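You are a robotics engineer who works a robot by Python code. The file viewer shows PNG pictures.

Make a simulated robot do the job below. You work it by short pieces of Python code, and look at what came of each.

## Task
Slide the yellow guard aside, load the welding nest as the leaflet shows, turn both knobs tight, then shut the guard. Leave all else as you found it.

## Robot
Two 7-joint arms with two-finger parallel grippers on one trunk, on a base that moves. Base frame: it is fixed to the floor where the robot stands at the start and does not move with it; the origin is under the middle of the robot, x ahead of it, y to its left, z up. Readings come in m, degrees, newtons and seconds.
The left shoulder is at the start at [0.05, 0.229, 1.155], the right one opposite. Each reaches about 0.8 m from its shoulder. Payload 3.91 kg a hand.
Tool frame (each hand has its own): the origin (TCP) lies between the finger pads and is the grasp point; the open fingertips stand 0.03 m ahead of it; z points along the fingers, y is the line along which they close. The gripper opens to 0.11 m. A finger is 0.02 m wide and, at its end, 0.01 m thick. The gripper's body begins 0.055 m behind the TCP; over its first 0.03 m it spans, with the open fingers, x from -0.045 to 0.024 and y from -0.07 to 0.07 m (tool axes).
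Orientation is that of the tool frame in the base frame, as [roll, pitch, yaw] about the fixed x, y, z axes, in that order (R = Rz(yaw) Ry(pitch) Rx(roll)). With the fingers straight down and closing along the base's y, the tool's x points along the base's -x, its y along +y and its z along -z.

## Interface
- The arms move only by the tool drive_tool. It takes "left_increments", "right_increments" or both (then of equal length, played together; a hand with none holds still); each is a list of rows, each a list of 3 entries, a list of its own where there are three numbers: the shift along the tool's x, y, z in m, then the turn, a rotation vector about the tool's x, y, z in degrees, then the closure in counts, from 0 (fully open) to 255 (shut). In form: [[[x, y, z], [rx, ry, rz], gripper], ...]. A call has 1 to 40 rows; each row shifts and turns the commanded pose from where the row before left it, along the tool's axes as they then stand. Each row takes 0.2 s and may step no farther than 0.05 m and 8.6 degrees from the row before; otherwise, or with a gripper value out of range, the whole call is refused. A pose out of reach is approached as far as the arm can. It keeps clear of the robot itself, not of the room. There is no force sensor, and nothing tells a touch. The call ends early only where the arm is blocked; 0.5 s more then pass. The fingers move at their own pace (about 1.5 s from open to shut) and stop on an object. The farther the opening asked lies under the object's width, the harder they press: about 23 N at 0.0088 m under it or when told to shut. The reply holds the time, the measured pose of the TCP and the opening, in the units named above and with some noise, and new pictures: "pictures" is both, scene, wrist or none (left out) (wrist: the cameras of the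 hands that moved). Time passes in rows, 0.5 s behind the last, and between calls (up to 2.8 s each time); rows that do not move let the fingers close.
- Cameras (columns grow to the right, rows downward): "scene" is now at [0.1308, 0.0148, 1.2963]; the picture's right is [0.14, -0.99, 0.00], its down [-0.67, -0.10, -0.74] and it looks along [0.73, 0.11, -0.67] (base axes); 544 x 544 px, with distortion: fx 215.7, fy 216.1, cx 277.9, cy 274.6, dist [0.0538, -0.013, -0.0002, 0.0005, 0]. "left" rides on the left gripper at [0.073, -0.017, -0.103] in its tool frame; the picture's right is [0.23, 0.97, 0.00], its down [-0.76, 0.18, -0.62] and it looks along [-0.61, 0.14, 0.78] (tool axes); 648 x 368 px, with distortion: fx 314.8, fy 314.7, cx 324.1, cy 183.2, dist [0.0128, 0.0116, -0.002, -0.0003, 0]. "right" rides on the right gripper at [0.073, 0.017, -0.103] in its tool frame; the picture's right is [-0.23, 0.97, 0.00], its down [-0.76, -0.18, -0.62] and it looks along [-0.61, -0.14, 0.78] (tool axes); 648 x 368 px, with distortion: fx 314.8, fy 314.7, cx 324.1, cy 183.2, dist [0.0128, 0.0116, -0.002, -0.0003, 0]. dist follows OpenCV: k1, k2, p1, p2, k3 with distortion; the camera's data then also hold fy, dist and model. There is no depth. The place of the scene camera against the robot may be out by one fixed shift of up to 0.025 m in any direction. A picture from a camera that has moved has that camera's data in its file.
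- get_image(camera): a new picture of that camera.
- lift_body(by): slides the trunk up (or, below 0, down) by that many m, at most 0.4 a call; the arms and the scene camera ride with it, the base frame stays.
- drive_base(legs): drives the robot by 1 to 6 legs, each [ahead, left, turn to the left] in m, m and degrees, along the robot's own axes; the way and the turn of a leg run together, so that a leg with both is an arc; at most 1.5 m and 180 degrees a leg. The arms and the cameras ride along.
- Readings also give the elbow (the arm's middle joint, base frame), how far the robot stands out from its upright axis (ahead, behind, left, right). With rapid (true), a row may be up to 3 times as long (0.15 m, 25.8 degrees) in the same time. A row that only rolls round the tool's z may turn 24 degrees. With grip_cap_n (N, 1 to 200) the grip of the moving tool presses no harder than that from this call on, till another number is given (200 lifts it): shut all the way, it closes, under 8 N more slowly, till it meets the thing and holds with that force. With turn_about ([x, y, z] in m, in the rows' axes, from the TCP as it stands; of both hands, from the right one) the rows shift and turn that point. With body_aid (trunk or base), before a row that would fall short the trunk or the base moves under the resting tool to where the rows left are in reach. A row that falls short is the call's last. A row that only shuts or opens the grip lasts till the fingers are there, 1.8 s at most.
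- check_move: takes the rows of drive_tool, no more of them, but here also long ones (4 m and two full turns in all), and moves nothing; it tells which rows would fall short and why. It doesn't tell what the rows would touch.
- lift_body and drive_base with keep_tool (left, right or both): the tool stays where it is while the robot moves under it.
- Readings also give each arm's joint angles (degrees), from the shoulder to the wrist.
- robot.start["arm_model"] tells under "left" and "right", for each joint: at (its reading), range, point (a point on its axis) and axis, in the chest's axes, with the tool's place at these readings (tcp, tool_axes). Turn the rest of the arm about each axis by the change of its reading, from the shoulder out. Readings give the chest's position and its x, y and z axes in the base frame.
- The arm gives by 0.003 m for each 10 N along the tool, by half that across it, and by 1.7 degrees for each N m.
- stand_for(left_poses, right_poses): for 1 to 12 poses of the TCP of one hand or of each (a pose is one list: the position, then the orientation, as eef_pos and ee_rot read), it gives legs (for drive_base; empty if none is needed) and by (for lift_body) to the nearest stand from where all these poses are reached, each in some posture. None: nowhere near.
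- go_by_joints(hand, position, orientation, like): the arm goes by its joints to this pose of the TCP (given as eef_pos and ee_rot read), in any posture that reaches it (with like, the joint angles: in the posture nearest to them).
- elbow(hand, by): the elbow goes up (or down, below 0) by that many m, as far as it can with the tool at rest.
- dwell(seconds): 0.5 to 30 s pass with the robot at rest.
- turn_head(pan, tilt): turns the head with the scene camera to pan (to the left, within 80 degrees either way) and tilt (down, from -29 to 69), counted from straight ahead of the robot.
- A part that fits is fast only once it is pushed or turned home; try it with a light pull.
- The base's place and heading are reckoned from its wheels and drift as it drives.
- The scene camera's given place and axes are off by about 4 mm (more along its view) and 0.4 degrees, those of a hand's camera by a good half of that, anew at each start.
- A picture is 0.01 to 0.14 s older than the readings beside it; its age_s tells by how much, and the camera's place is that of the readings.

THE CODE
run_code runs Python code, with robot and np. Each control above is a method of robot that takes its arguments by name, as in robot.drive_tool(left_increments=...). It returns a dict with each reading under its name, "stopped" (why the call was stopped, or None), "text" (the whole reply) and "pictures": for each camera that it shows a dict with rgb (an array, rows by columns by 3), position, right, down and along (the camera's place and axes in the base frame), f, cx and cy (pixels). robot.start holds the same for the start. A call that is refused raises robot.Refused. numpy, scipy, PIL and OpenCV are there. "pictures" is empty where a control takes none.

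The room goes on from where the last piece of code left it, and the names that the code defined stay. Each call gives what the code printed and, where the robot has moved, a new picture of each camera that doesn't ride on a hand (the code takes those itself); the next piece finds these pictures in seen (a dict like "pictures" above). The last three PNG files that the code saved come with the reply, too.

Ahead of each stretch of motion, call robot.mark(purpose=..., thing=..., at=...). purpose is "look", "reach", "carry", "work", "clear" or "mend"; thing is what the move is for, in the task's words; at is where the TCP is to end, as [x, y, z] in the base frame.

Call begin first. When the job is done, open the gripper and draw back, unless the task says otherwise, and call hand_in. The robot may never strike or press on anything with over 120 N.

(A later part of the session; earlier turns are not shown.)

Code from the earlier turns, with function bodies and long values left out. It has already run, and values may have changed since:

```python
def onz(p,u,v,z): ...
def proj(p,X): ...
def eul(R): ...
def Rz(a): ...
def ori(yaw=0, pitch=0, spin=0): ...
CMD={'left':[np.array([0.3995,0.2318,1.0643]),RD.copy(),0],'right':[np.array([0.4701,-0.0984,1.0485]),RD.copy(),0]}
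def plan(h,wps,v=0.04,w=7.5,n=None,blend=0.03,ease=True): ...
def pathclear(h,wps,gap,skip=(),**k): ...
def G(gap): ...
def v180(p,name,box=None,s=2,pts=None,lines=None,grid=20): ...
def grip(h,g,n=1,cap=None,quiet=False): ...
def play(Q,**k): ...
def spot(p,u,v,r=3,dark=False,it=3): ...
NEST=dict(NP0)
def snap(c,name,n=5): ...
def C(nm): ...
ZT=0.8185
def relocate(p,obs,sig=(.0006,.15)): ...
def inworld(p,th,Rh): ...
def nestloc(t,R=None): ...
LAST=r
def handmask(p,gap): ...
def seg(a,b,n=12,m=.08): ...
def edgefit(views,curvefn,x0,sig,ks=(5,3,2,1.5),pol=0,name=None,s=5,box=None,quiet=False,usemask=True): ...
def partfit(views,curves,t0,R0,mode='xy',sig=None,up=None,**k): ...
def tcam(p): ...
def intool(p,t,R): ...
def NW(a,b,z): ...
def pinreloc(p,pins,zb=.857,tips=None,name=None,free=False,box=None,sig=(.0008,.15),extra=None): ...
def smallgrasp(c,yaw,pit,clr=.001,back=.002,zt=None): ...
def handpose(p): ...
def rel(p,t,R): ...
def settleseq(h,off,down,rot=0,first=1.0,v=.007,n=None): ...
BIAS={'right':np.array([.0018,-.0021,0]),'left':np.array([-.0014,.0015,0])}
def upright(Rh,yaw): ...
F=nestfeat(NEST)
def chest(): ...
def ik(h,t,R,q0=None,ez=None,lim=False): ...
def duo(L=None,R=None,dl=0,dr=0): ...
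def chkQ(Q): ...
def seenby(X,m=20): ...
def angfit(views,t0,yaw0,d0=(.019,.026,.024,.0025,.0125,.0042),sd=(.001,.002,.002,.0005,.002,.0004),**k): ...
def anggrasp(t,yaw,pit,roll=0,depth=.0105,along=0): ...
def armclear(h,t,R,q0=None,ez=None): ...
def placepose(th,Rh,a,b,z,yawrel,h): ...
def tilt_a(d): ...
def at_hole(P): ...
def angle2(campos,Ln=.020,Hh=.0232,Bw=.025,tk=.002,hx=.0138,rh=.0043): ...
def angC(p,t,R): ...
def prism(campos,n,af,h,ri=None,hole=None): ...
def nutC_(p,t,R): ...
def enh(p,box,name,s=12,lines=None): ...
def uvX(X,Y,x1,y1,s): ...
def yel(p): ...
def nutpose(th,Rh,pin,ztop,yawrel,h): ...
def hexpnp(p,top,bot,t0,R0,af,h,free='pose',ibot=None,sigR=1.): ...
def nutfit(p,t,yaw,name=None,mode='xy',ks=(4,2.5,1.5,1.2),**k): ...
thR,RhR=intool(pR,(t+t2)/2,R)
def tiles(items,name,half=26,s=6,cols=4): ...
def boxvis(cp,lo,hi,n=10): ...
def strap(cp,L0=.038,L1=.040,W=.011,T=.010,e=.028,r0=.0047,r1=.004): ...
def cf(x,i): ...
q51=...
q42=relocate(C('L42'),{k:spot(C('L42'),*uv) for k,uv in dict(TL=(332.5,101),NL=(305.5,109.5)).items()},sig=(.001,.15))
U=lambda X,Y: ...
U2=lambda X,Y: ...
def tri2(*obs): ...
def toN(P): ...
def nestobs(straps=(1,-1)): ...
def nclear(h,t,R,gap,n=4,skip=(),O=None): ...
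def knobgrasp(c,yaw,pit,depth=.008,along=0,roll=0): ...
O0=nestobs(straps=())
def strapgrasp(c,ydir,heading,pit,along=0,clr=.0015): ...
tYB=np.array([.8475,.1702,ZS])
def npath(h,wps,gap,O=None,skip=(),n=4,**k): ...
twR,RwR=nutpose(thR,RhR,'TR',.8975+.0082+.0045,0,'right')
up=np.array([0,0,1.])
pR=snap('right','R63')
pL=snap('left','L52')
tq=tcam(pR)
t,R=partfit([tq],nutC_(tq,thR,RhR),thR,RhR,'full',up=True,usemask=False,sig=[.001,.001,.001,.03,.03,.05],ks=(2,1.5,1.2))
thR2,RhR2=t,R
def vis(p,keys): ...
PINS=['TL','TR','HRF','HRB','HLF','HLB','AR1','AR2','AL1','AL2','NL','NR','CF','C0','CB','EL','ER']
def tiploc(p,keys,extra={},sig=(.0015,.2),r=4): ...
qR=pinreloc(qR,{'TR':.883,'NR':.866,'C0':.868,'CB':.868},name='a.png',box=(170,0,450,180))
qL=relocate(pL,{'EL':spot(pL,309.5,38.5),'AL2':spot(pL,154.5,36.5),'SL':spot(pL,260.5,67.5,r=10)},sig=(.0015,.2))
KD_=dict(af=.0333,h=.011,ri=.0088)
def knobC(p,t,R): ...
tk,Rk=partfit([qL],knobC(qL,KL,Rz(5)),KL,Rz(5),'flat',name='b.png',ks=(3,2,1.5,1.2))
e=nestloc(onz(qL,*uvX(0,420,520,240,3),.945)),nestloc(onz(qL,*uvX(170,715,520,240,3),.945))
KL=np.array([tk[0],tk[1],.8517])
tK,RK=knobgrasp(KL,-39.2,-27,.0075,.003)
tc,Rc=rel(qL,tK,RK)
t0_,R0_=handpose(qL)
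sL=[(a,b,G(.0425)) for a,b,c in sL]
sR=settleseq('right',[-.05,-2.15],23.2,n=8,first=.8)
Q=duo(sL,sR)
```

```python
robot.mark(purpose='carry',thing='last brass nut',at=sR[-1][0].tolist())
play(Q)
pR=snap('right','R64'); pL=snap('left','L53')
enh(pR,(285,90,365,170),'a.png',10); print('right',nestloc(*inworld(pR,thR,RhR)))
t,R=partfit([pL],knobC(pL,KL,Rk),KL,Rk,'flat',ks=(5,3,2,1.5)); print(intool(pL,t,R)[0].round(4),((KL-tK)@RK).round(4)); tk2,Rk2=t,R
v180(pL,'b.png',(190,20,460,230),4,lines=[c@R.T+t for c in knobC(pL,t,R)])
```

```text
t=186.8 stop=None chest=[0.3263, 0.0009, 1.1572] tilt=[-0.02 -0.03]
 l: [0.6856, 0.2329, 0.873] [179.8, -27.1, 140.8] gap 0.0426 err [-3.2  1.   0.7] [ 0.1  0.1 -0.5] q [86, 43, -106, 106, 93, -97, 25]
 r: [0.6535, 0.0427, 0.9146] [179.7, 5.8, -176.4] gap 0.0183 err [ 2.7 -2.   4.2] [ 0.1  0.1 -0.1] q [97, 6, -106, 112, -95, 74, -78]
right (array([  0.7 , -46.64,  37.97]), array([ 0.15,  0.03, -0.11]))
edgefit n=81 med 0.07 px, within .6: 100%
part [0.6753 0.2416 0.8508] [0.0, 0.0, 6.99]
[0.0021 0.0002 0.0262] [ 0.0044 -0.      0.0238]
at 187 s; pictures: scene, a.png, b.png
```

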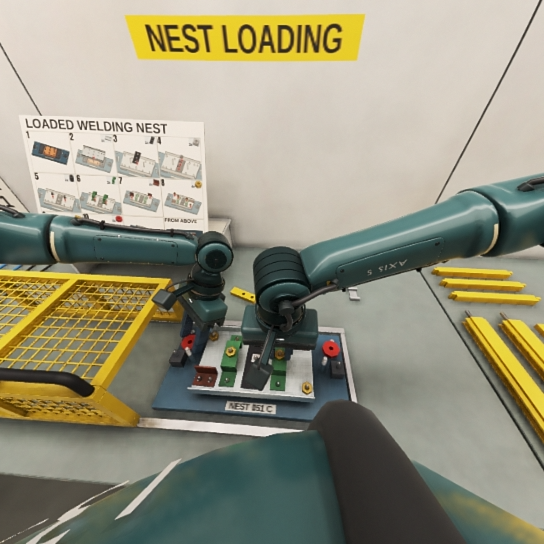

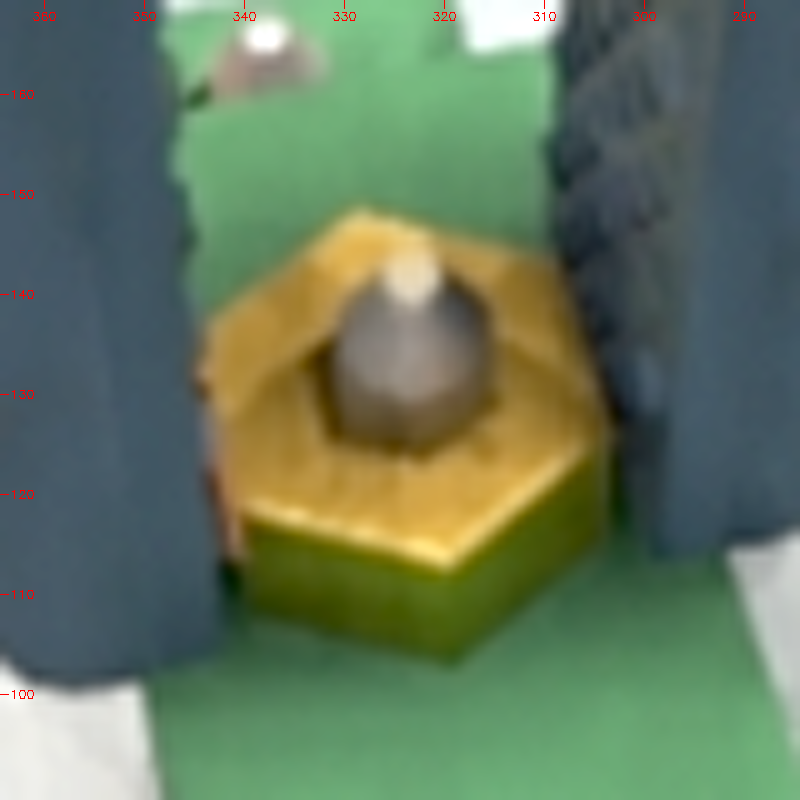

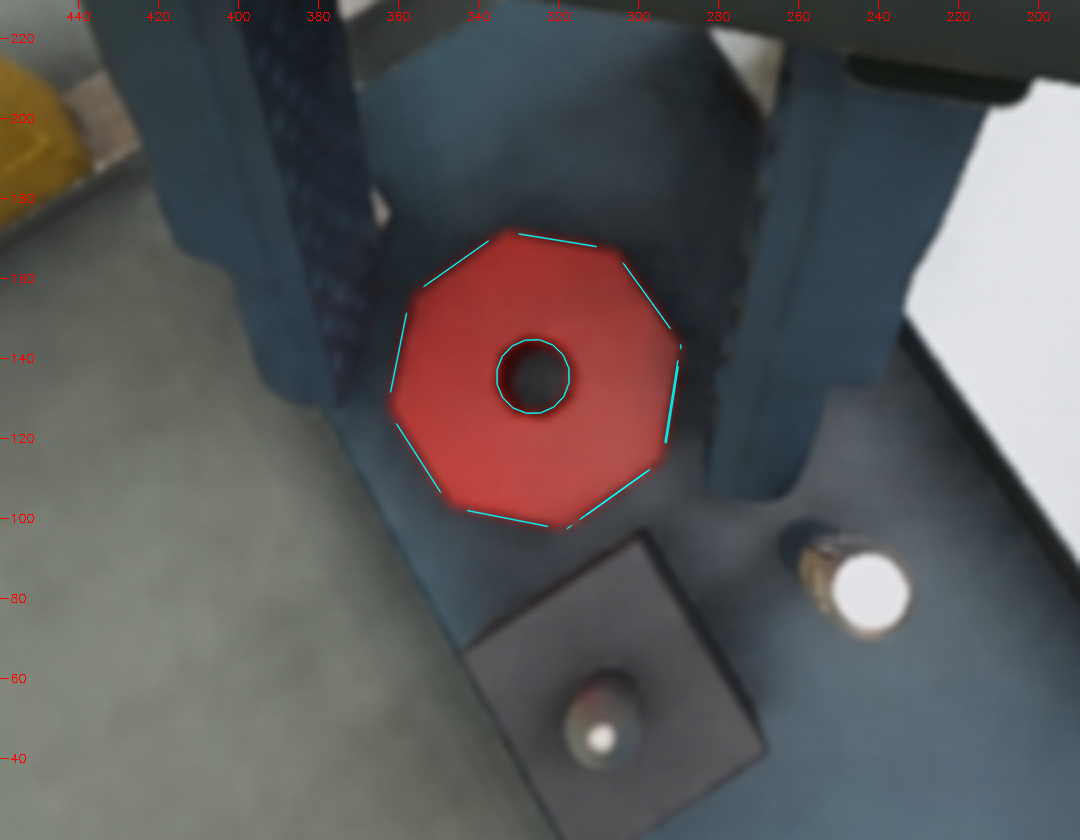

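```python
qL2=relocate(pL,{'EL':spot(pL,309.5,45),'SL':spot(pL,242,81.5,r=13),'AL2':spot(pL,*proj(pL,F['AL2'])[0]+[5,0],r=5)} if proj(pL,F['AL2'])[0][0]>10 else {},sig=(.0015,.15))
t,R=partfit([qL2],knobC(qL2,KL,Rk),KL,Rk,'flat',ks=(5,3,2,1.5)); print(nestloc(t),intool(qL2,t,R)[0].round(4))
t0_,R0_=handpose(qL2); print('hand - plan',((t0_-tK)*1000).round(1),nclear('left',t0_,R0_,.0426,O=O0))
X,e=tri2((qL,proj(qL,tk)[0]),(qL2,proj(qL2,t)[0]),(q51,U(662,235)),(q42,U2(583,463))); print(X.round(4),e)
```

```text
reloc [-0.3 -1.9  0.1] [-0.02 -0.03  0.08] res [ 0.1  0.1 -0.2 -0.   0.1 -0.1]
edgefit n=87 med 0.07 px, within .6: 100%
part [0.675  0.2397 0.851 ] [0.0, 0.0, 6.8]
[ 34.63 149.13  -2.23] [0.0022 0.0002 0.0262]
hand - plan [-0.7  0.6  2.3] [(2.5, 'tip-1', 'studL'), (4.7, 'tip-1', 'plate'), (7.2, 'fin-1', 'nutL'), (7.9, 'tip-1', 'base')]
[0.675  0.2396 0.8512] [[0.2, 0.2], [-0.2, 0.3], [-0.1, 0.5], [0.5, -0.1]]
at 187 s; pictures: none, as the robot has not moved
```

```python
c=CMD['left'][0]+[.0007,-.0006,-.003]; Rc=Rz(.8)@CMD['left'][1]; cR,RcR=CMD['right'][:2]
robot.mark(purpose='reach',thing='left red knob',at=c.tolist())
play({'left':[(c,Rc,G(.0425)),(c,Rc,G(.0425)),(c,Rc,255)],'right':[(cR-[0,0,.0012],RcR,255),(cR-[0,0,.0012],RcR,255),(cR-[0,0,.0012],RcR,G(.027))]})
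pR=snap('right','R65'); pL=snap('left','L54')
enh(pR,(285,90,365,170),'a.png',10)
t,R=partfit([pL],knobC(pL,tk2,Rk2),tk2,Rk2,'flat',ks=(5,3,2,1.5),usemask=False); thL,RhL=intool(pL,t,R); print(thL.round(4),eul(RhL))
v180(pL,'b.png',(190,20,460,230),4,lines=[c@R.T+t for c in knobC(pL,t,R)])
```

```text
t=188.1 stop=None chest=[0.3262, 0.0015, 1.1571] tilt=[-0.03  0.01]
 l: [0.6862, 0.2315, 0.8696] [179.6, -26.9, 141.8] gap 0.0325 err [-3.3  0.2  0.3] [ 0.1 -0.1 -0.4] q [85, 42, -106, 106, 93, -97, 26]
 r: [0.6533, 0.0461, 0.9139] [179.5, 5.9, -176.1] gap 0.0272 err [2.5 1.4 4.7] [ 0.3 -0.   0.2] q [97, 6, -106, 111, -95, 74, -78]
edgefit n=87 med 0.15 px, within .6: 100%
part [0.6747 0.2419 0.8503] [0.0, 0.0, 6.75]
[0.0052 0.0005 0.0242] [159.99, 18.47, 131.74]
at 188 s; pictures: scene, a.png, b.png
```

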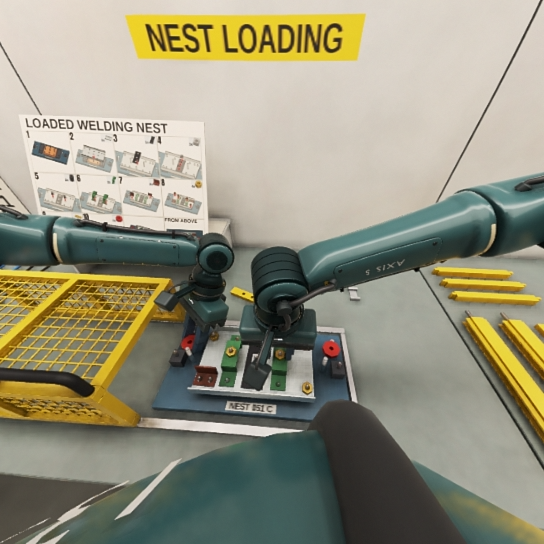

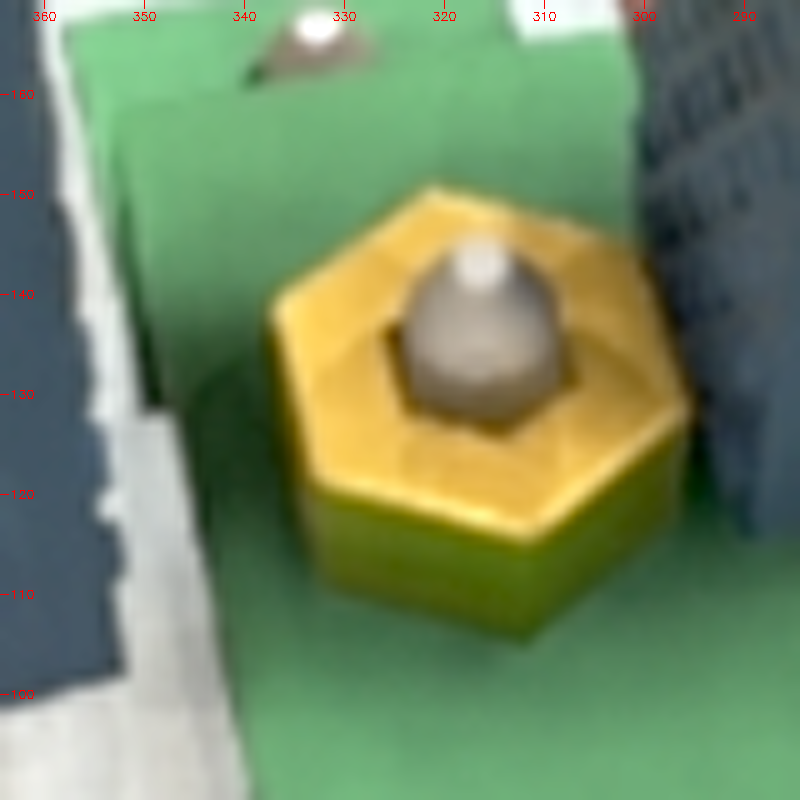

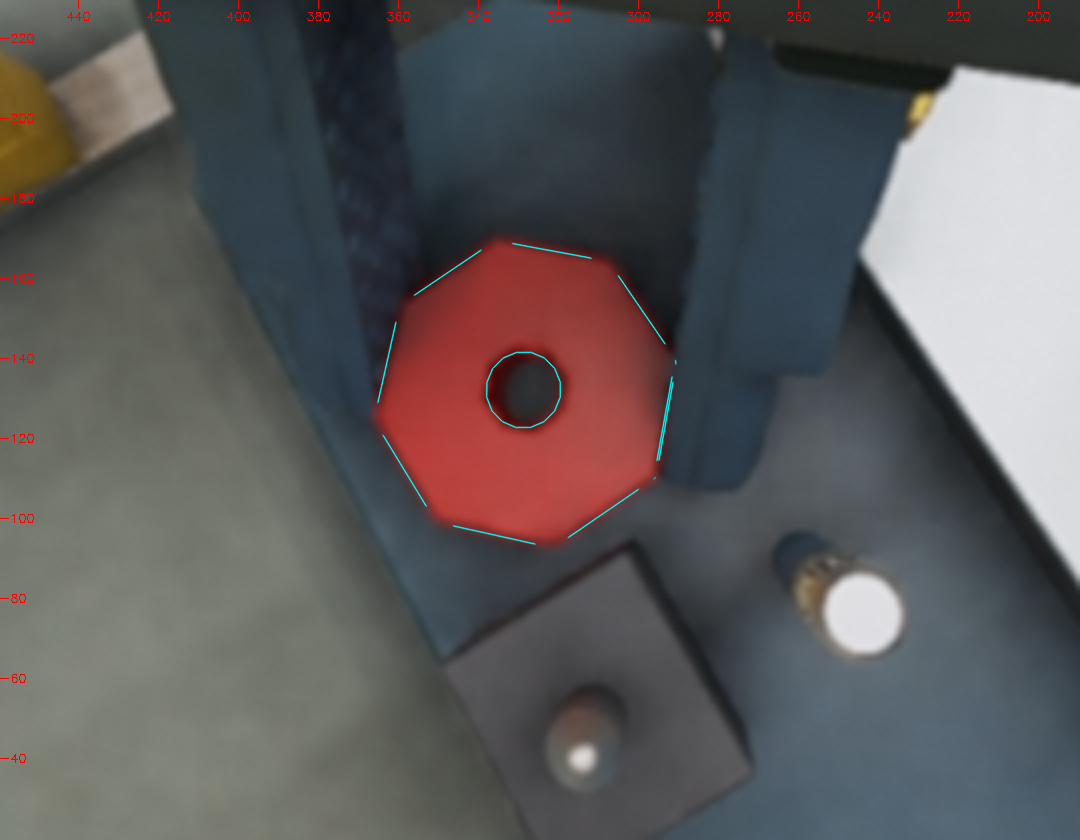

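```python
KD_['af']=.033
cL,RcL=CMD['left'][:2]; cR,RcR=CMD['right'][:2]
dmid=(-RcL[:,2]+up)/2
LW=np.array([.665,.345,1.035])
WL=[(cL+dmid*.05,RcL,255),(np.array([.695,.228,1.03]),RcL,255),(LW,RcL,255)]
print(npath('left',WL,.033,O=O0),pathclear('left',WL,.033,skip=('nest',)))
kb=lambda t,R:t+R@thL-[0,0,.018]
print('knob foot',[(toN(kb(t,R))[1].round(3),kb(t,R)[2].round(3)) for t,R,g in plan('left',WL,blend=.025)])
tb,Rb=strapgrasp(tYB,-108.2,-108.2,-15,.010); preb=tb-.04*Rb[:,2]-BIAS['right']
WR=[(cR+[0,-.002,.035],RcR,G(.027)),(np.array([.77,.07,.95]),ori(-55,-5),G(.033)),(preb+[-.008,-.012,.02],Rb,G(.036)),(preb,Rb,G(.036))]
print(pathclear('right',WR,None,skip=('nest',)))
sL=plan('left',WL,v=.03,blend=.025); sR=plan('right',WR,w=8,blend=.015); Q=duo(sL,sR); chkQ(Q)
```

```text
[(5.4, 0, 'fin-1', 'nutL'), (6.1, 1, 'rail', 'bar'), (7.2, 0, 'house', 'bar'), (7.2, 0, 'house', 'postB')] [(6.2, 0, 'rail', 'guard'), (9.2, 0, 'house', 'guard'), (12.2, 0, 'tip1', 'guard'), (16.4, 0, 'fin1', 'guard'), (28.6, 0, 'tip-1', 'table')]
knob foot [(np.float64(0.148), np.float64(0.849)), (np.float64(0.144), np.float64(0.884)), (np.float64(0.144), np.float64(0.919)), (np.float64(0.146), np.float64(0.954)), (np.float64(0.151), np.float64(0.985)), (np.float64(0.179), np.float64(0.994)), (np.float64(0.214), np.float64(0.996)), (np.float64(0.248), np.float64(0.997)), (np.float64(0.266), np.float64(0.998))]
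[(40.1, 34, 'tip-1', 'table'), (40.1, 34, 'tip1', 'table'), (51.9, 34, 'cam', 'leaf4'), (52.6, 34, 'cam', 'leaf3'), (56.2, 34, 'cam', 'leaf5')]
17 rows: every row is in reach
at 188 s; pictures: scene
```

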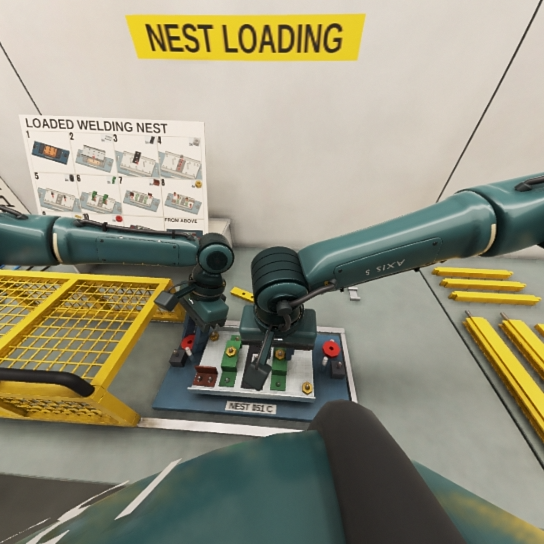

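```python
robot.mark(purpose='reach',thing='yellow clamp strap',at=preb.tolist())
play(Q); print(LAST['left_elbow'])
pR=snap('right','R66'); pL=snap('left','L55')
t0=tYB.copy(); y0=-108.2; d0=np.array([.038,.040,.0115,.0105,.028,.0047,.004])
def cf(x,i):
    R=Rz(y0+x[7]); t=t0+[x[8],x[9],x[10]+x[3]]
    return [c@R.T+t for c in strap((np.array(pR['position'])-t0)@Rz(y0),*(d0+x[:7]))]
x=edgefit([pR],cf,np.zeros(11),[.002,.002,.001,.001,.0001,.0005,.0005,2,.003,.003,.0007],ks=(6,4,2.5,1.5,1.2),name='a.png'); print(((d0+x[:7])*1000).round(2),x[7],(x[8:]*1000).round(1))
v180(pL,'b.png',(130,0,520,240),3)
```

```text
t=192.0 stop=None chest=[0.3263, 0.0007, 1.1556] tilt=[-0.01 -0.01]
 l: [0.6623, 0.346, 1.0348] [179.9, -27.0, 141.7] gap 0.0325 err [-2.7  1.  -0.2] [-0.1  0.1 -0.4] q [120, 63, -117, 114, 106, -112, 10]
 r: [0.8388, 0.1453, 0.8915] [-179.8, -15.3, 71.6] gap 0.0356 err [ 1.2 -1.7  1.3] [ 0.3  0.1 -0.1] q [87, -9, -103, 56, -83, 63, -8]
[0.5128, 0.5011, 1.2239]
edgefit n=123 med 0.09 px, within .6: 100%
[38.2  40.07 11.06 10.32 28.03  4.69  4.21] -0.3817308525948147 [-2.2 -0.6  0.2]
at 192 s; pictures: scene, a.png, b.png
```

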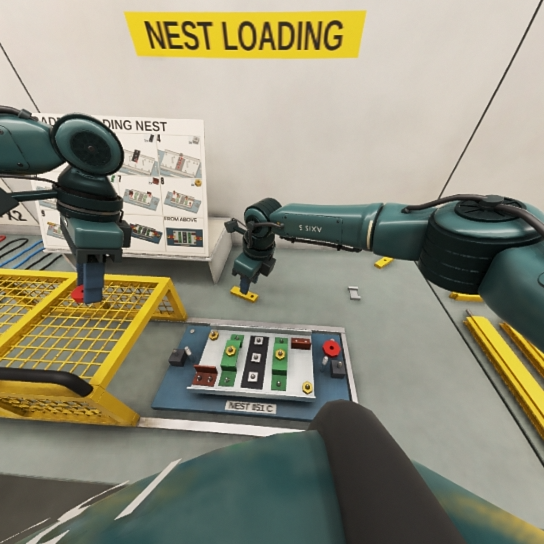

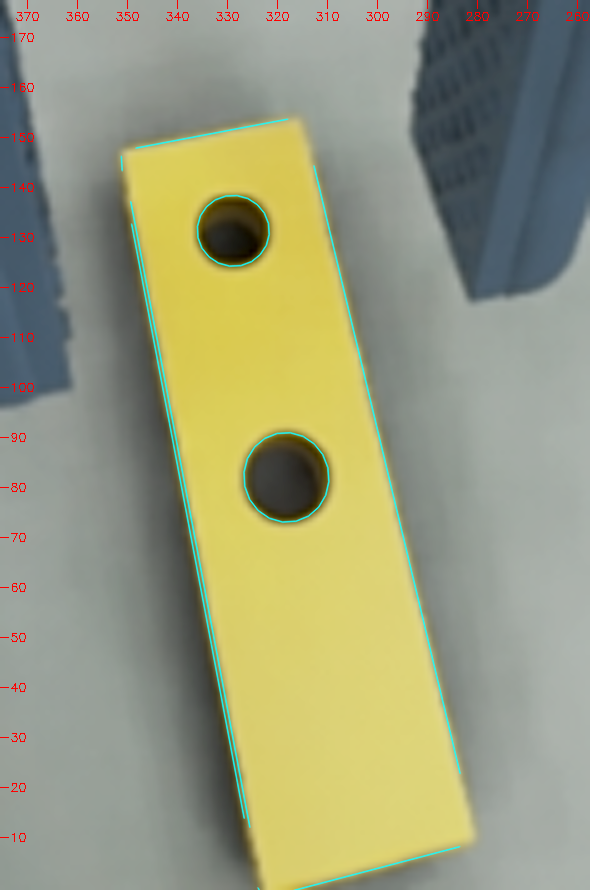

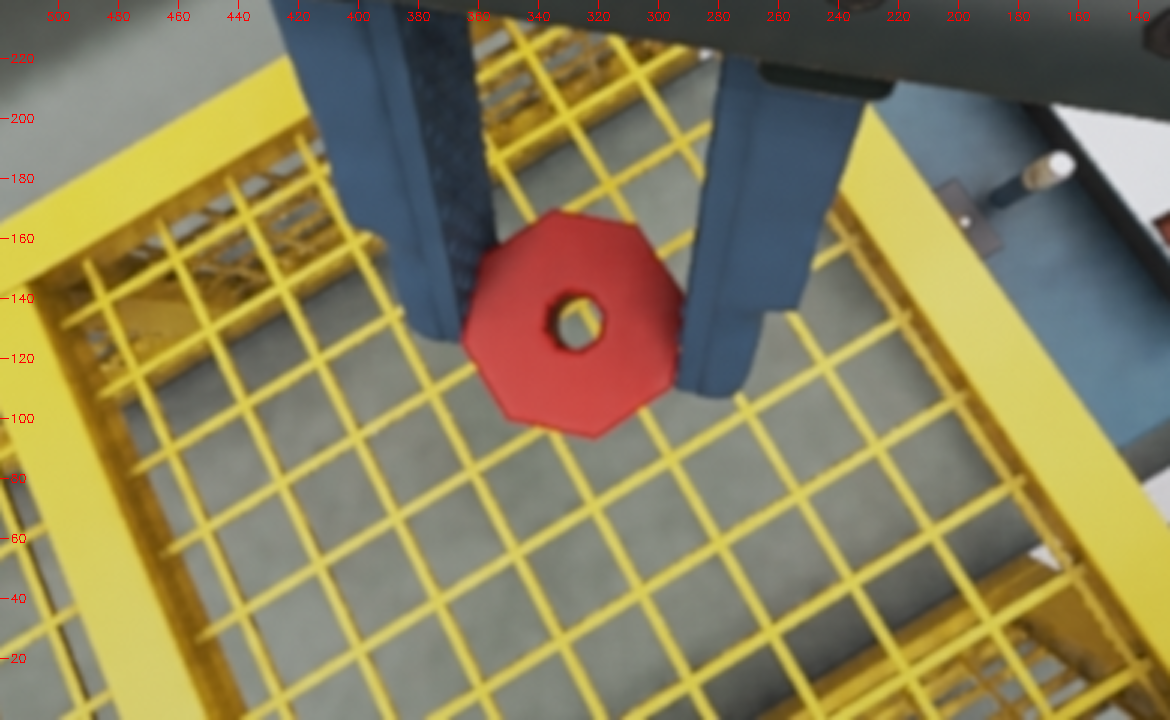

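```python
SD=(.038,.040,.011,.010,.028,.0047,.0042); ZS=ZT+.010
def strapC(p,t,R): return strap((np.array(p['position'])-t)@R,*SD)
tY=np.array([t0[0]+x[8],t0[1]+x[9],ZS]); tY,RY=partfit([pR],strapC(pR,tY,Rz(-108.6)),tY,Rz(-108.6),'flat',ks=(2,1.5,1.2))
yY=eul(RY)[2]; tb,Rb=smallgrasp(tY+RY[:,0]*.009,yY,-15,clr=.001,back=.004,zt=tY[2]-.010); tc,Rc=rel(pR,tb,Rb)
robot.mark(purpose='reach',thing='yellow clamp strap',at=tc.tolist())
sR=plan('right',[(tc,Rc,G(.031))],v=.013); play({'right':sR+[(tc,Rc,G(.031)),(tc,Rc,255)]})
pR=snap('right','R67')
t,R=partfit([pR],strapC(pR,tY,RY),tY,RY,'flat',ks=(5,3,2,1.5,1.2),name='a.png'); thR,RhR=intool(pR,t,R); print(thR.round(4),eul(RhR))
```

```text
edgefit n=123 med 0.08 px, within .6: 100%
part [0.8454 0.1697 0.8297] [0.0, 0.0, -108.58]
t=193.9 stop=None chest=[0.3264, 0.0008, 1.1555] tilt=[0. 0.]
 l: [0.6623, 0.3461, 1.0347] [179.9, -27.0, 141.8] gap 0.0325 err [-2.7  1.1 -0.3] [-0.1  0.1 -0.3] q [120, 63, -117, 114, 106, -112, 10]
 r: [0.8418, 0.1576, 0.8526] [-180.0, -14.8, 71.5] gap 0.0218 err [ 2.7 -1.3  1.7] [ 0.2  0.2 -0. ] q [82, -14, -105, 47, -84, 61, -11]
edgefit n=94 med 0.11 px, within .6: 100%
part [0.8461 0.17   0.8303] [0.0, 0.0, -108.56]
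[ 0.0073 -0.0003  0.0243] [-179.99, 14.81, -179.96]
at 194 s; pictures: scene, a.png
```

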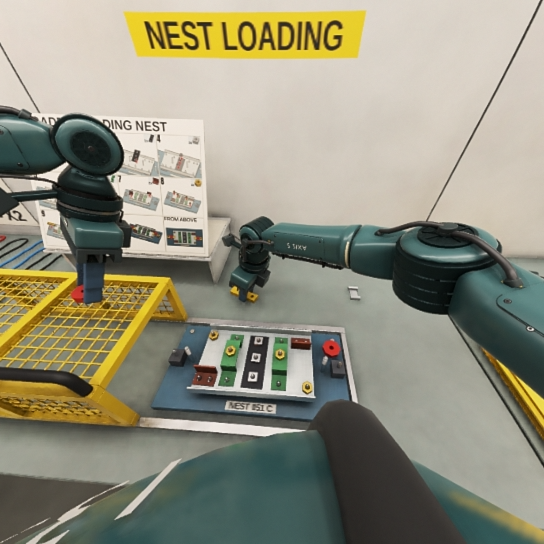

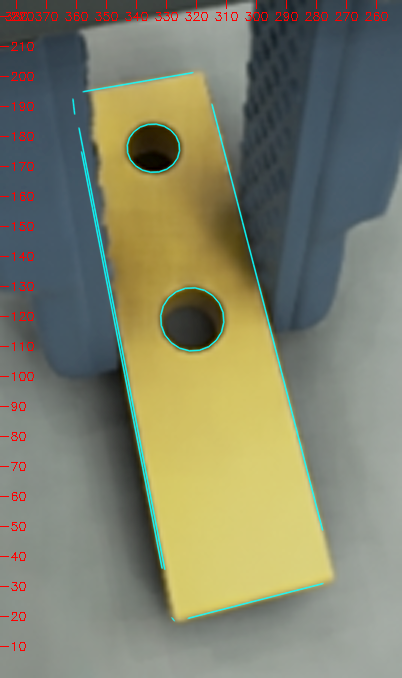

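```python
p=qR; c=onz(p,195.5,158,.851); best=None
for y in(0,15,30):
    t,R=partfit([p],knobC(p,c,Rz(y)),c,Rz(y),'xy',ks=(4,3,2),usemask=False); t,R=partfit([p],knobC(p,t,R),t,R,'xy',ks=(2,1.5),usemask=False,name='a.png')
KR,RKR=t,R; print(nestloc(KR,RKR))
yk=(eul(RKR)[2]-NEST['yaw']+22.5)%45-22.5+NEST['yaw']
for y in(yk,yk-45,yk+45):
    t,R=knobgrasp(KR,y,0,.009); print(round(y),nclear('right',t,R,.041,n=3))
Rw=Rz(NEST['yaw']-90)@RhR.T; tw=np.r_[F['SR'][:2],.902]-Rw@thR-BIAS['right']
cR,RcR=CMD['right'][:2]
WR=[(cR+[-.003,-.005,.045],RcR,255),(np.array([.77,.06,.955]),Rz(-10)@Rw,255),(tw+[.012,.012,.03],Rw,255),(tw,Rw,255)]
sR=plan('right',WR,blend=.02); chkQ({'right':sR})
```

```text
edgefit n=92 med 0.53 px, within .6: 60%
part [ 0.7019 -0.0605  0.851 ] [0.0, 0.0, 2.71]
edgefit n=93 med 0.37 px, within .6: 75%
part [ 0.7019 -0.0605  0.851 ] [0.0, 0.0, 6.17]
edgefit n=99 med 0.36 px, within .6: 78%
part [ 0.702  -0.0605  0.851 ] [0.0, 0.0, 20.57]
edgefit n=98 med 0.27 px, within .6: 86%
part [ 0.702  -0.0605  0.851 ] [0.0, 0.0, 20.78]
edgefit n=99 med 0.35 px, within .6: 79%
part [ 0.702  -0.0605  0.851 ] [0.0, 0.0, 20.69]
edgefit n=98 med 0.27 px, within .6: 86%
part [ 0.702  -0.0605  0.851 ] [0.0, 0.0, 20.78]
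(array([  41.5 , -152.24,   -2.2 ]), array([ 0.  ,  0.  , 16.94]))
21 [(7.6, 'fin1', 'angbR'), (8.0, 'tip-1', 'base'), (8.0, 'tip1', 'base')]
-24 [(5.9, 'tip-1', 'blockR'), (6.0, 'fin-1', 'strapR'), (6.8, 'tip-1', 'strapR')]
66 [(-2.1, 'tip1', 'strapR'), (1.3, 'tip1', 'blockR'), (1.5, 'fin1', 'strapR')]
10 rows: every row is in reach
at 194 s; pictures: scene, a.png
```

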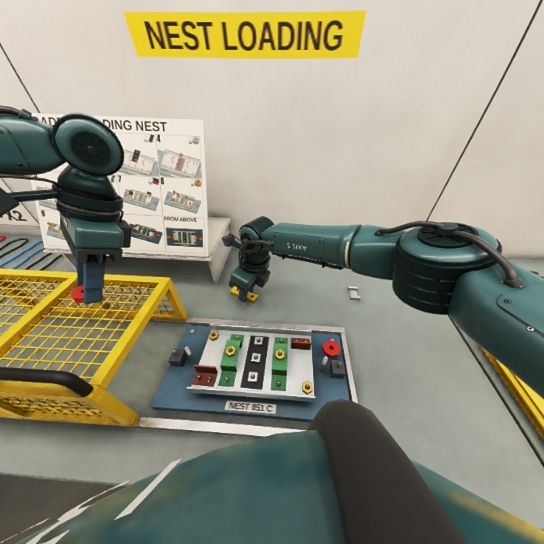

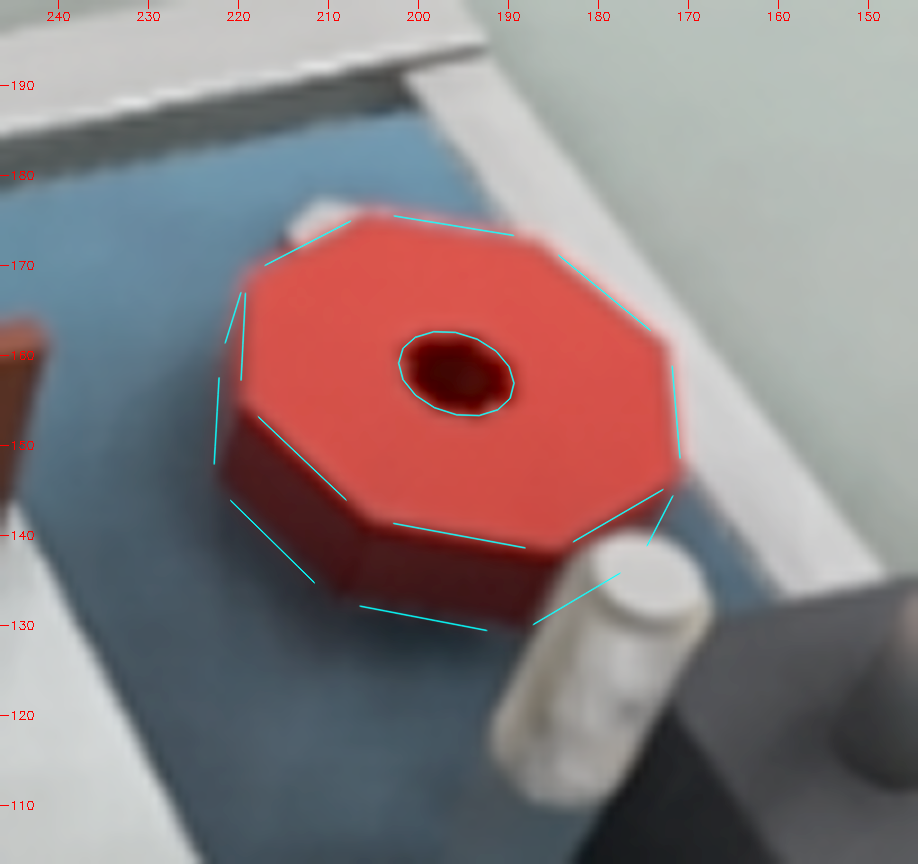

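```python
KD_['h']=.010
robot.mark(purpose='carry',thing='yellow clamp strap',at=tw.tolist())
play({'right':sR})
pR=snap('right','R68')
tq=tcam(pR); t,R=partfit([tq],strapC(tq,thR,RhR),thR,RhR,'full',up=True,sig=[.001,.001,.001,.02,.02,.02],ks=(3,2,1.5,1.2)); print((t-thR)*1000); thR2,RhR2=t,R
v180(pR,'a.png',(130,0,520,240),3,pts=[F[k] for k in PINS+['SR']]); print(vis(pR,PINS))
enh(pR,(285,90,365,200),'b.png',8)
```

```text
t=196.4 stop=None chest=[0.3254, 0.0016, 1.1568] tilt=[0. 0.]
 l: [0.6623, 0.3461, 1.0347] [179.9, -27.0, 141.8] gap 0.0325 err [-2.7  1.1 -0.3] [-0.1  0.1 -0.3] q [120, 63, -117, 114, 106, -112, 10]
 r: [0.6614, -0.0555, 0.9244] [-179.8, -14.8, 93.7] gap 0.0218 err [ 3.  -0.4  0.7] [-0.   0.2 -0.1] q [97, 36, -108, 125, -91, 61, -6]
edgefit n=93 med 0.16 px, within .6: 100%
part [ 0.0072 -0.0002  0.0246] [179.59, 15.06, -179.9]
[-0.03440878  0.06820246  0.23276162]
['AR2', 'NR', 'ER']
at 196 s; pictures: scene, a.png, b.png
```

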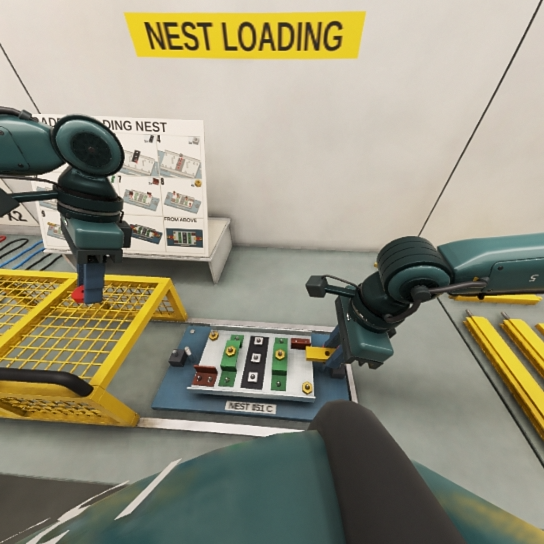

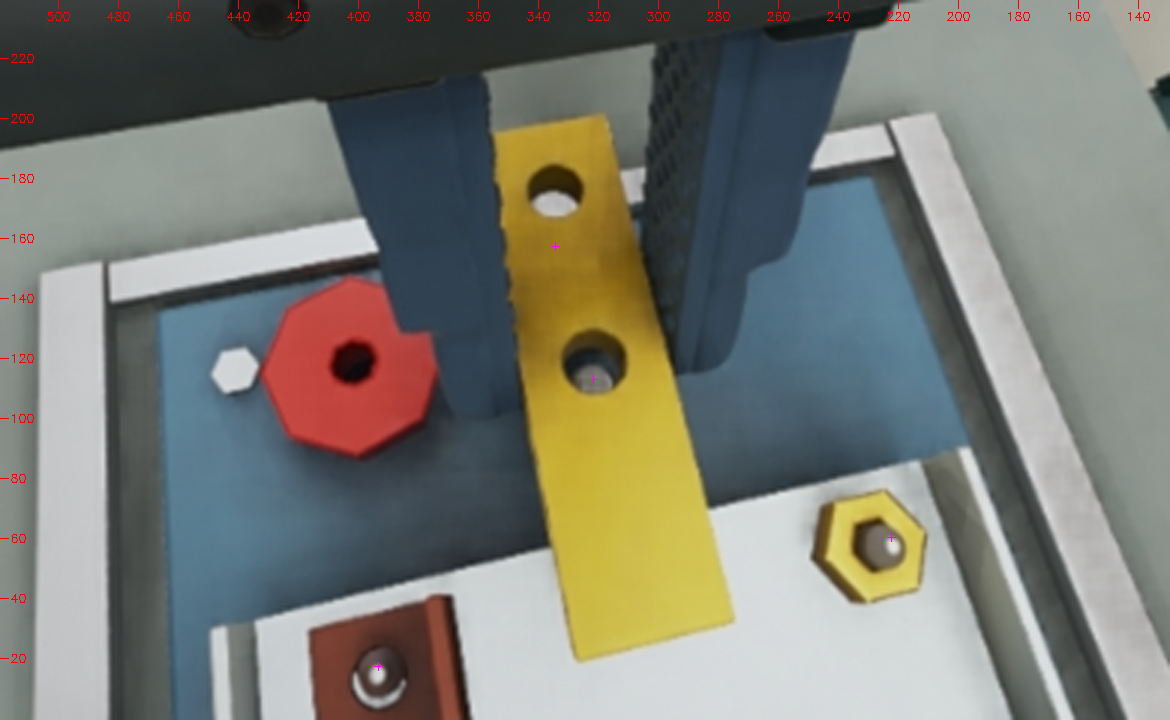

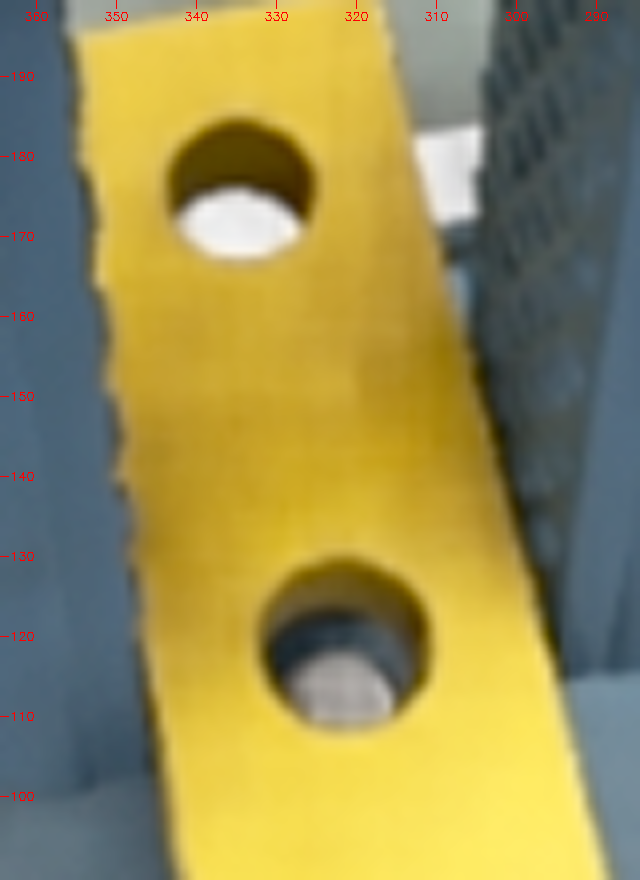

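```python
qR=tiploc(pR,['NR','AR2'],extra={'SR':(321.9,111.8)})
t,R=inworld(qR,(thR+thR2)/2,RhR2); print(nestloc(t,R@Rz(90)),nestloc(t+R[:,0]*.028))
t,R=partfit([qR],knobC(qR,KR,RKR),KR,RKR,'xy',ks=(3,2,1.5)); KR,RKR=t,R; print(nestloc(KR,RKR))
```

```text
reloc [-0.3 -0.7 -0.4] [-0.11  0.04 -0.01] res [-0.1  0.4  0.3  0.2 -0.2 -0.8]
(array([   0.71, -132.43,   49.  ]), array([-0.32,  0.64, -0.13])) [   0.65 -160.43   49.15]
edgefit n=75 med 0.18 px, within .6: 99%
part [ 0.7026 -0.0611  0.851 ] [0.0, 0.0, 21.56]
(array([  42.02, -152.9 ,   -2.2 ]), array([ 0.  ,  0.  , 17.72]))
at 196 s; pictures: none, as the robot has not moved
```

```python
sR=settleseq('right',[.7,-.8],35.8,rot=-.1,n=8,first=.8)
robot.mark(purpose='carry',thing='yellow clamp strap',at=sR[-1][0].tolist())
play({'right':sR})
pR=snap('right','R69'); tq=tcam(pR); t,R=partfit([tq],strapC(tq,thR2,RhR2),thR2,RhR2,'full',up=True,sig=[.001,.001,.001,.03,.03,.02],ks=(3,2,1.5,1.2)); print((t-thR2)*1000)
qR=tiploc(pR,['NR','AR2']); print(nestloc(*inworld(qR,t,R@Rz(90))))
v180(pR,'a.png',(190,0,460,230),4)
```

```text
t=198.3 stop=None chest=[0.3257, 0.0006, 1.1545] tilt=[-0.02 -0.01]
 l: [0.662, 0.346, 1.035] [179.9, -27.0, 141.8] gap 0.0325 err [-3.  1.  0.] [-0.1  0.1 -0.3] q [120, 63, -116, 114, 107, -112, 10]
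 r: [0.6607, -0.0553, 0.8922] [-179.9, -14.8, 93.7] gap 0.0218 err [ 3.1 -1.   4.3] [-0.   0.1 -0.3] q [94, 35, -111, 124, -96, 58, -5]
edgefit n=90 med 0.19 px, within .6: 91%
part [ 0.0074 -0.0002  0.0246] [179.23, 17.38, -179.99]
[ 0.18714157  0.024595   -0.01464424]
reloc [-0.2 -0.9 -0.5] [-0.04  0.03 -0.08] res [ 0.   0.1 -0.  -0. ]
(array([  -0.51, -131.31,   15.83]), array([-2.62,  0.86, -0.01]))
at 198 s; pictures: scene, a.png
```

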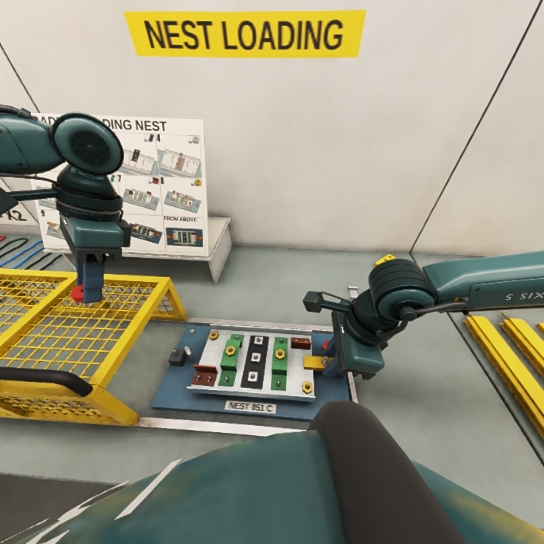

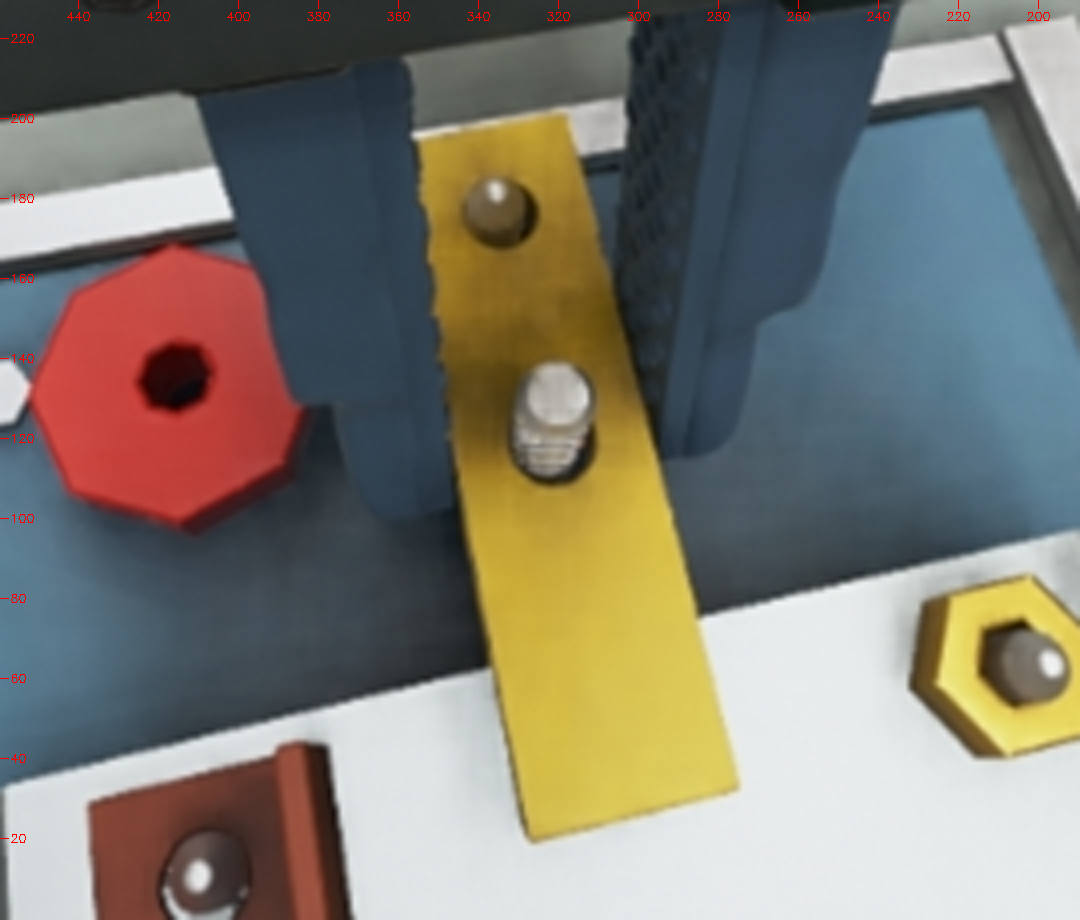

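```python
robot.mark(purpose='clear',thing='yellow clamp strap',at=CMD['right'][0].tolist())
grip('right',G(.030))
pR=snap('right','R70'); qR=tiploc(pR,['NR','AR2'],extra={'SR':spot(pR,*proj(pR,F['SR'])[0],r=9),'ER':spot(pR,*proj(pR,F['ER'])[0],r=4)})
t,R=partfit([qR],strapC(qR,NW(0,-.1316,.8665),Rz(NEST['yaw']-90)),NW(0,-.1316,.867),Rz(NEST['yaw']-90),'full',sig=[.001,.001,.002,.03,.03,.02],ks=(4,3,2,1.5,1.2),name='a.png'); print(nestloc(t,R@Rz(90)))
```

```text
t=198.9 stop=None chest=[0.3261, 0.0007, 1.1543] tilt=[0. 0.]
 l: [0.6622, 0.3461, 1.0346] [179.9, -27.0, 141.7] gap 0.0325 err [-2.8  1.1 -0.4] [-0.1  0.1 -0.4] q [120, 63, -116, 114, 107, -112, 10]
 r: [0.66, -0.055, 0.8889] [-179.9, -14.8, 93.7] gap 0.0308 err [ 2.4 -0.7  1. ] [-0.   0.1 -0.3] q [94, 35, -111, 124, -97, 58, -5]
reloc [ 0.4 -1.1 -0.5] [ 0.15 -0.19 -0.15] res [-0.3  0.1 -0.1 -0.   2.2  0.5 -0.6 -0.8]
edgefit n=128 med 0.18 px, within .6: 95%
part [ 0.6589 -0.0424  0.8688] [-1.31, -1.72, -86.08]
(array([  -0.26, -131.27,   15.55]), array([-1.72,  1.31,  0.07]))
at 199 s; pictures: scene, a.png
```

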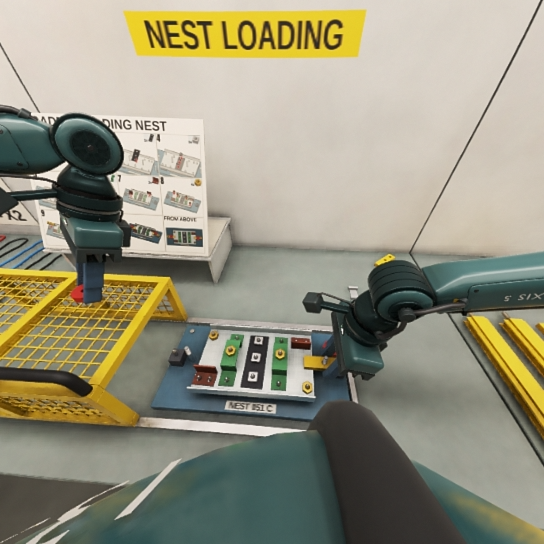

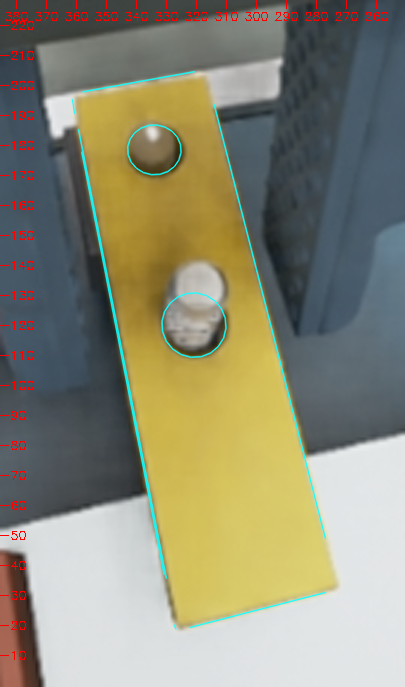

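```python
SD=(.038,.040,.011,.012,.028,.0047,.0042); ZS=ZT+.012
tY=np.array([1.053,-.2465,ZS]); RY=Rz(-41)
for nm in('Sx2','R25','R24','R42'):
    p=C(nm); t,R=partfit([yel(p)],strapC(p,tY,RY),tY,RY,'xy',ks=(4,2.5,1.5),name={'Sx2':'a.png','R24':'b.png'}.get(nm),usemask=nm[0]=='R')
```

```text
edgefit n=133 med 0.26 px, within .6: 83%
part [ 1.051  -0.246   0.8305] [0.0, 0.0, -45.93]
edgefit n=77 med 0.31 px, within .6: 73%
part [ 1.0541 -0.2489  0.8305] [0.0, 0.0, -45.71]
edgefit n=71 med 0.21 px, within .6: 85%
part [ 1.0536 -0.2467  0.8305] [0.0, 0.0, -45.41]
edgefit n=89 med 0.13 px, within .6: 92%
part [ 1.0538 -0.2469  0.8305] [0.0, 0.0, -44.65]
at 199 s; pictures: a.png, b.png
```

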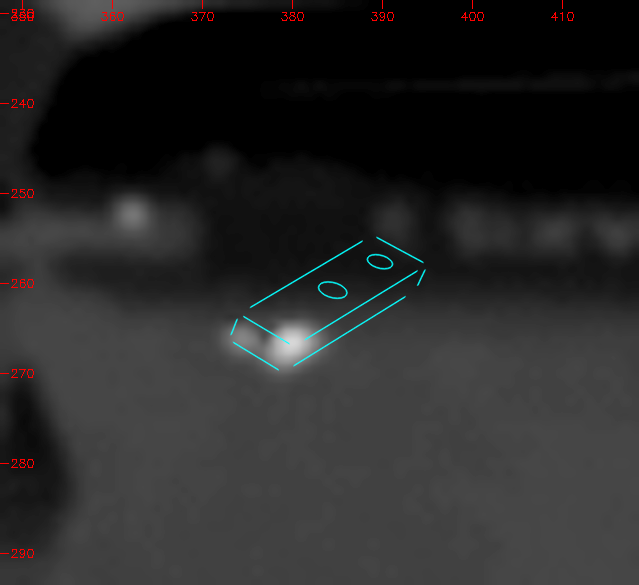

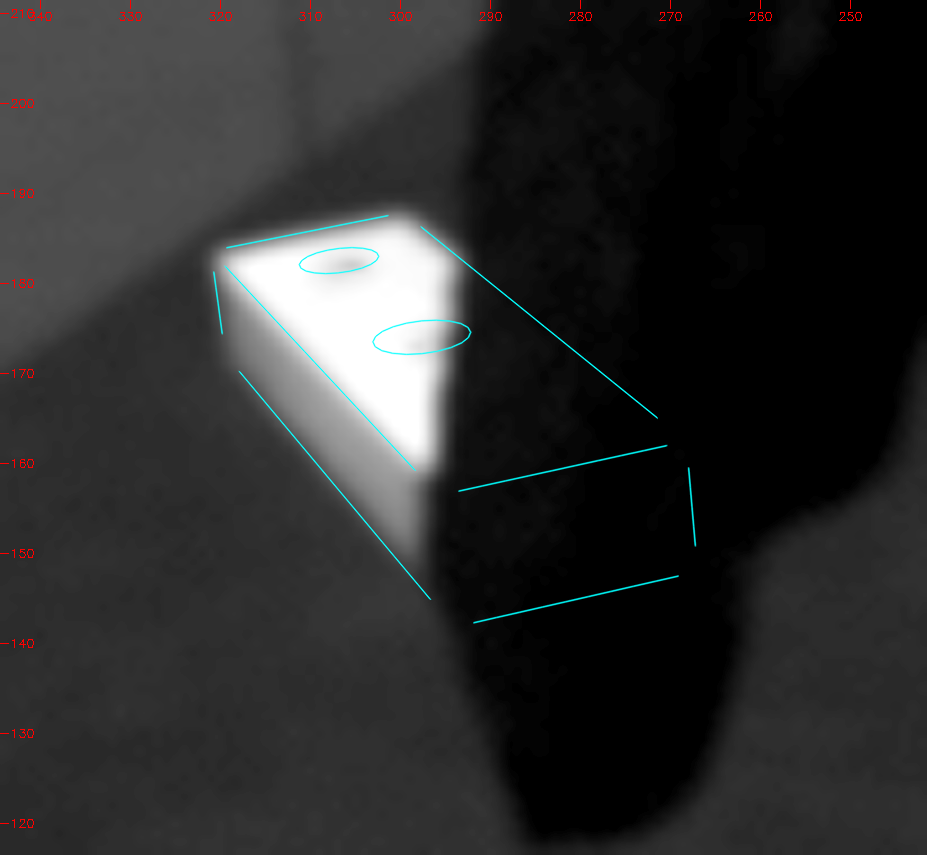

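```python
tY=np.array([1.0537,-.247,ZS]); RY=Rz(-45.2)
for pit in(38,40,42):
    ta,Ra=smallgrasp(tY+RY[:,0]*.007,-45.2,pit,clr=.001,back=.004); q_,e,P=ik('right',ta,Ra,[80,5,-115,30,-105,55,-95],1.1); print(pit,q_.round(),round(e,2))
    tha,Rha=(tY-ta)@Ra,Ra.T@RY; Ra2=Rz(NEST['yaw']+90)@Rha.T; ta2=NW(0,.1316,.8685)-Ra2@tha; print('   ',nclear('right',ta2,Ra2,.028,skip=('strapL','studL','plate','blockL','heelL','angbL')))
ta,Ra=smallgrasp(tY+RY[:,0]*.007,-45.2,40,clr=.001,back=.004); prea=ta+[-.008,.006,.033]-BIAS['right']
cR,RcR=CMD['right'][:2]
WR=[(cR+[0,-.003,.04],RcR,G(.030)),(np.array([.84,-.15,.945]),ori(-65,12),G(.034)),(prea+[-.02,.012,.015],Ra,G(.036)),(prea,Ra,G(.036))]
print(pathclear('right',WR,None,skip=('nest',)),npath('right',WR,None,skip=('strapR','studR','blockR')))
sR=plan('right',WR,blend=.02); chkQ({'right':sR+[(ta-BIAS['right'],Ra,G(.036))]})
```

```text
38 [  82.   -6. -180.   14.  -40.   50. -107.] 2.1
    [(5.7, 'fin1', 'angL'), (10.5, 'tip1', 'angL'), (18.2, 'fin-1', 'nutL'), (20.1, 'fin-1', 'npinL')]
40 [  83.   -7. -180.   17.  -44.   48. -103.] 0.86
    [(4.5, 'fin1', 'angL'), (9.8, 'tip1', 'angL'), (15.1, 'cam', 'tpinR'), (17.3, 'fin-1', 'nutL')]
42 [  83.   -6. -172.   19.  -56.   48.  -98.] 0.06
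    [(3.5, 'fin1', 'angL'), (9.1, 'tip1', 'angL'), (10.2, 'cam', 'tpinR'), (14.0, 'cam', 'tnutR')]
[(30.3, 24, 'rail', 'wall'), (34.0, 24, 'tip-1', 'table'), (34.0, 24, 'tip1', 'table'), (34.4, 24, 'tip1', 'wall'), (40.0, 24, 'house', 'wall')] [(13.2, 0, 'tip1', 'heelR'), (13.9, 0, 'tip-1', 'heelR'), (16.9, 0, 'fin1', 'heelR'), (17.5, 0, 'fin-1', 'heelR')]
14 rows: every row is in reach
at 199 s; pictures: scene
```

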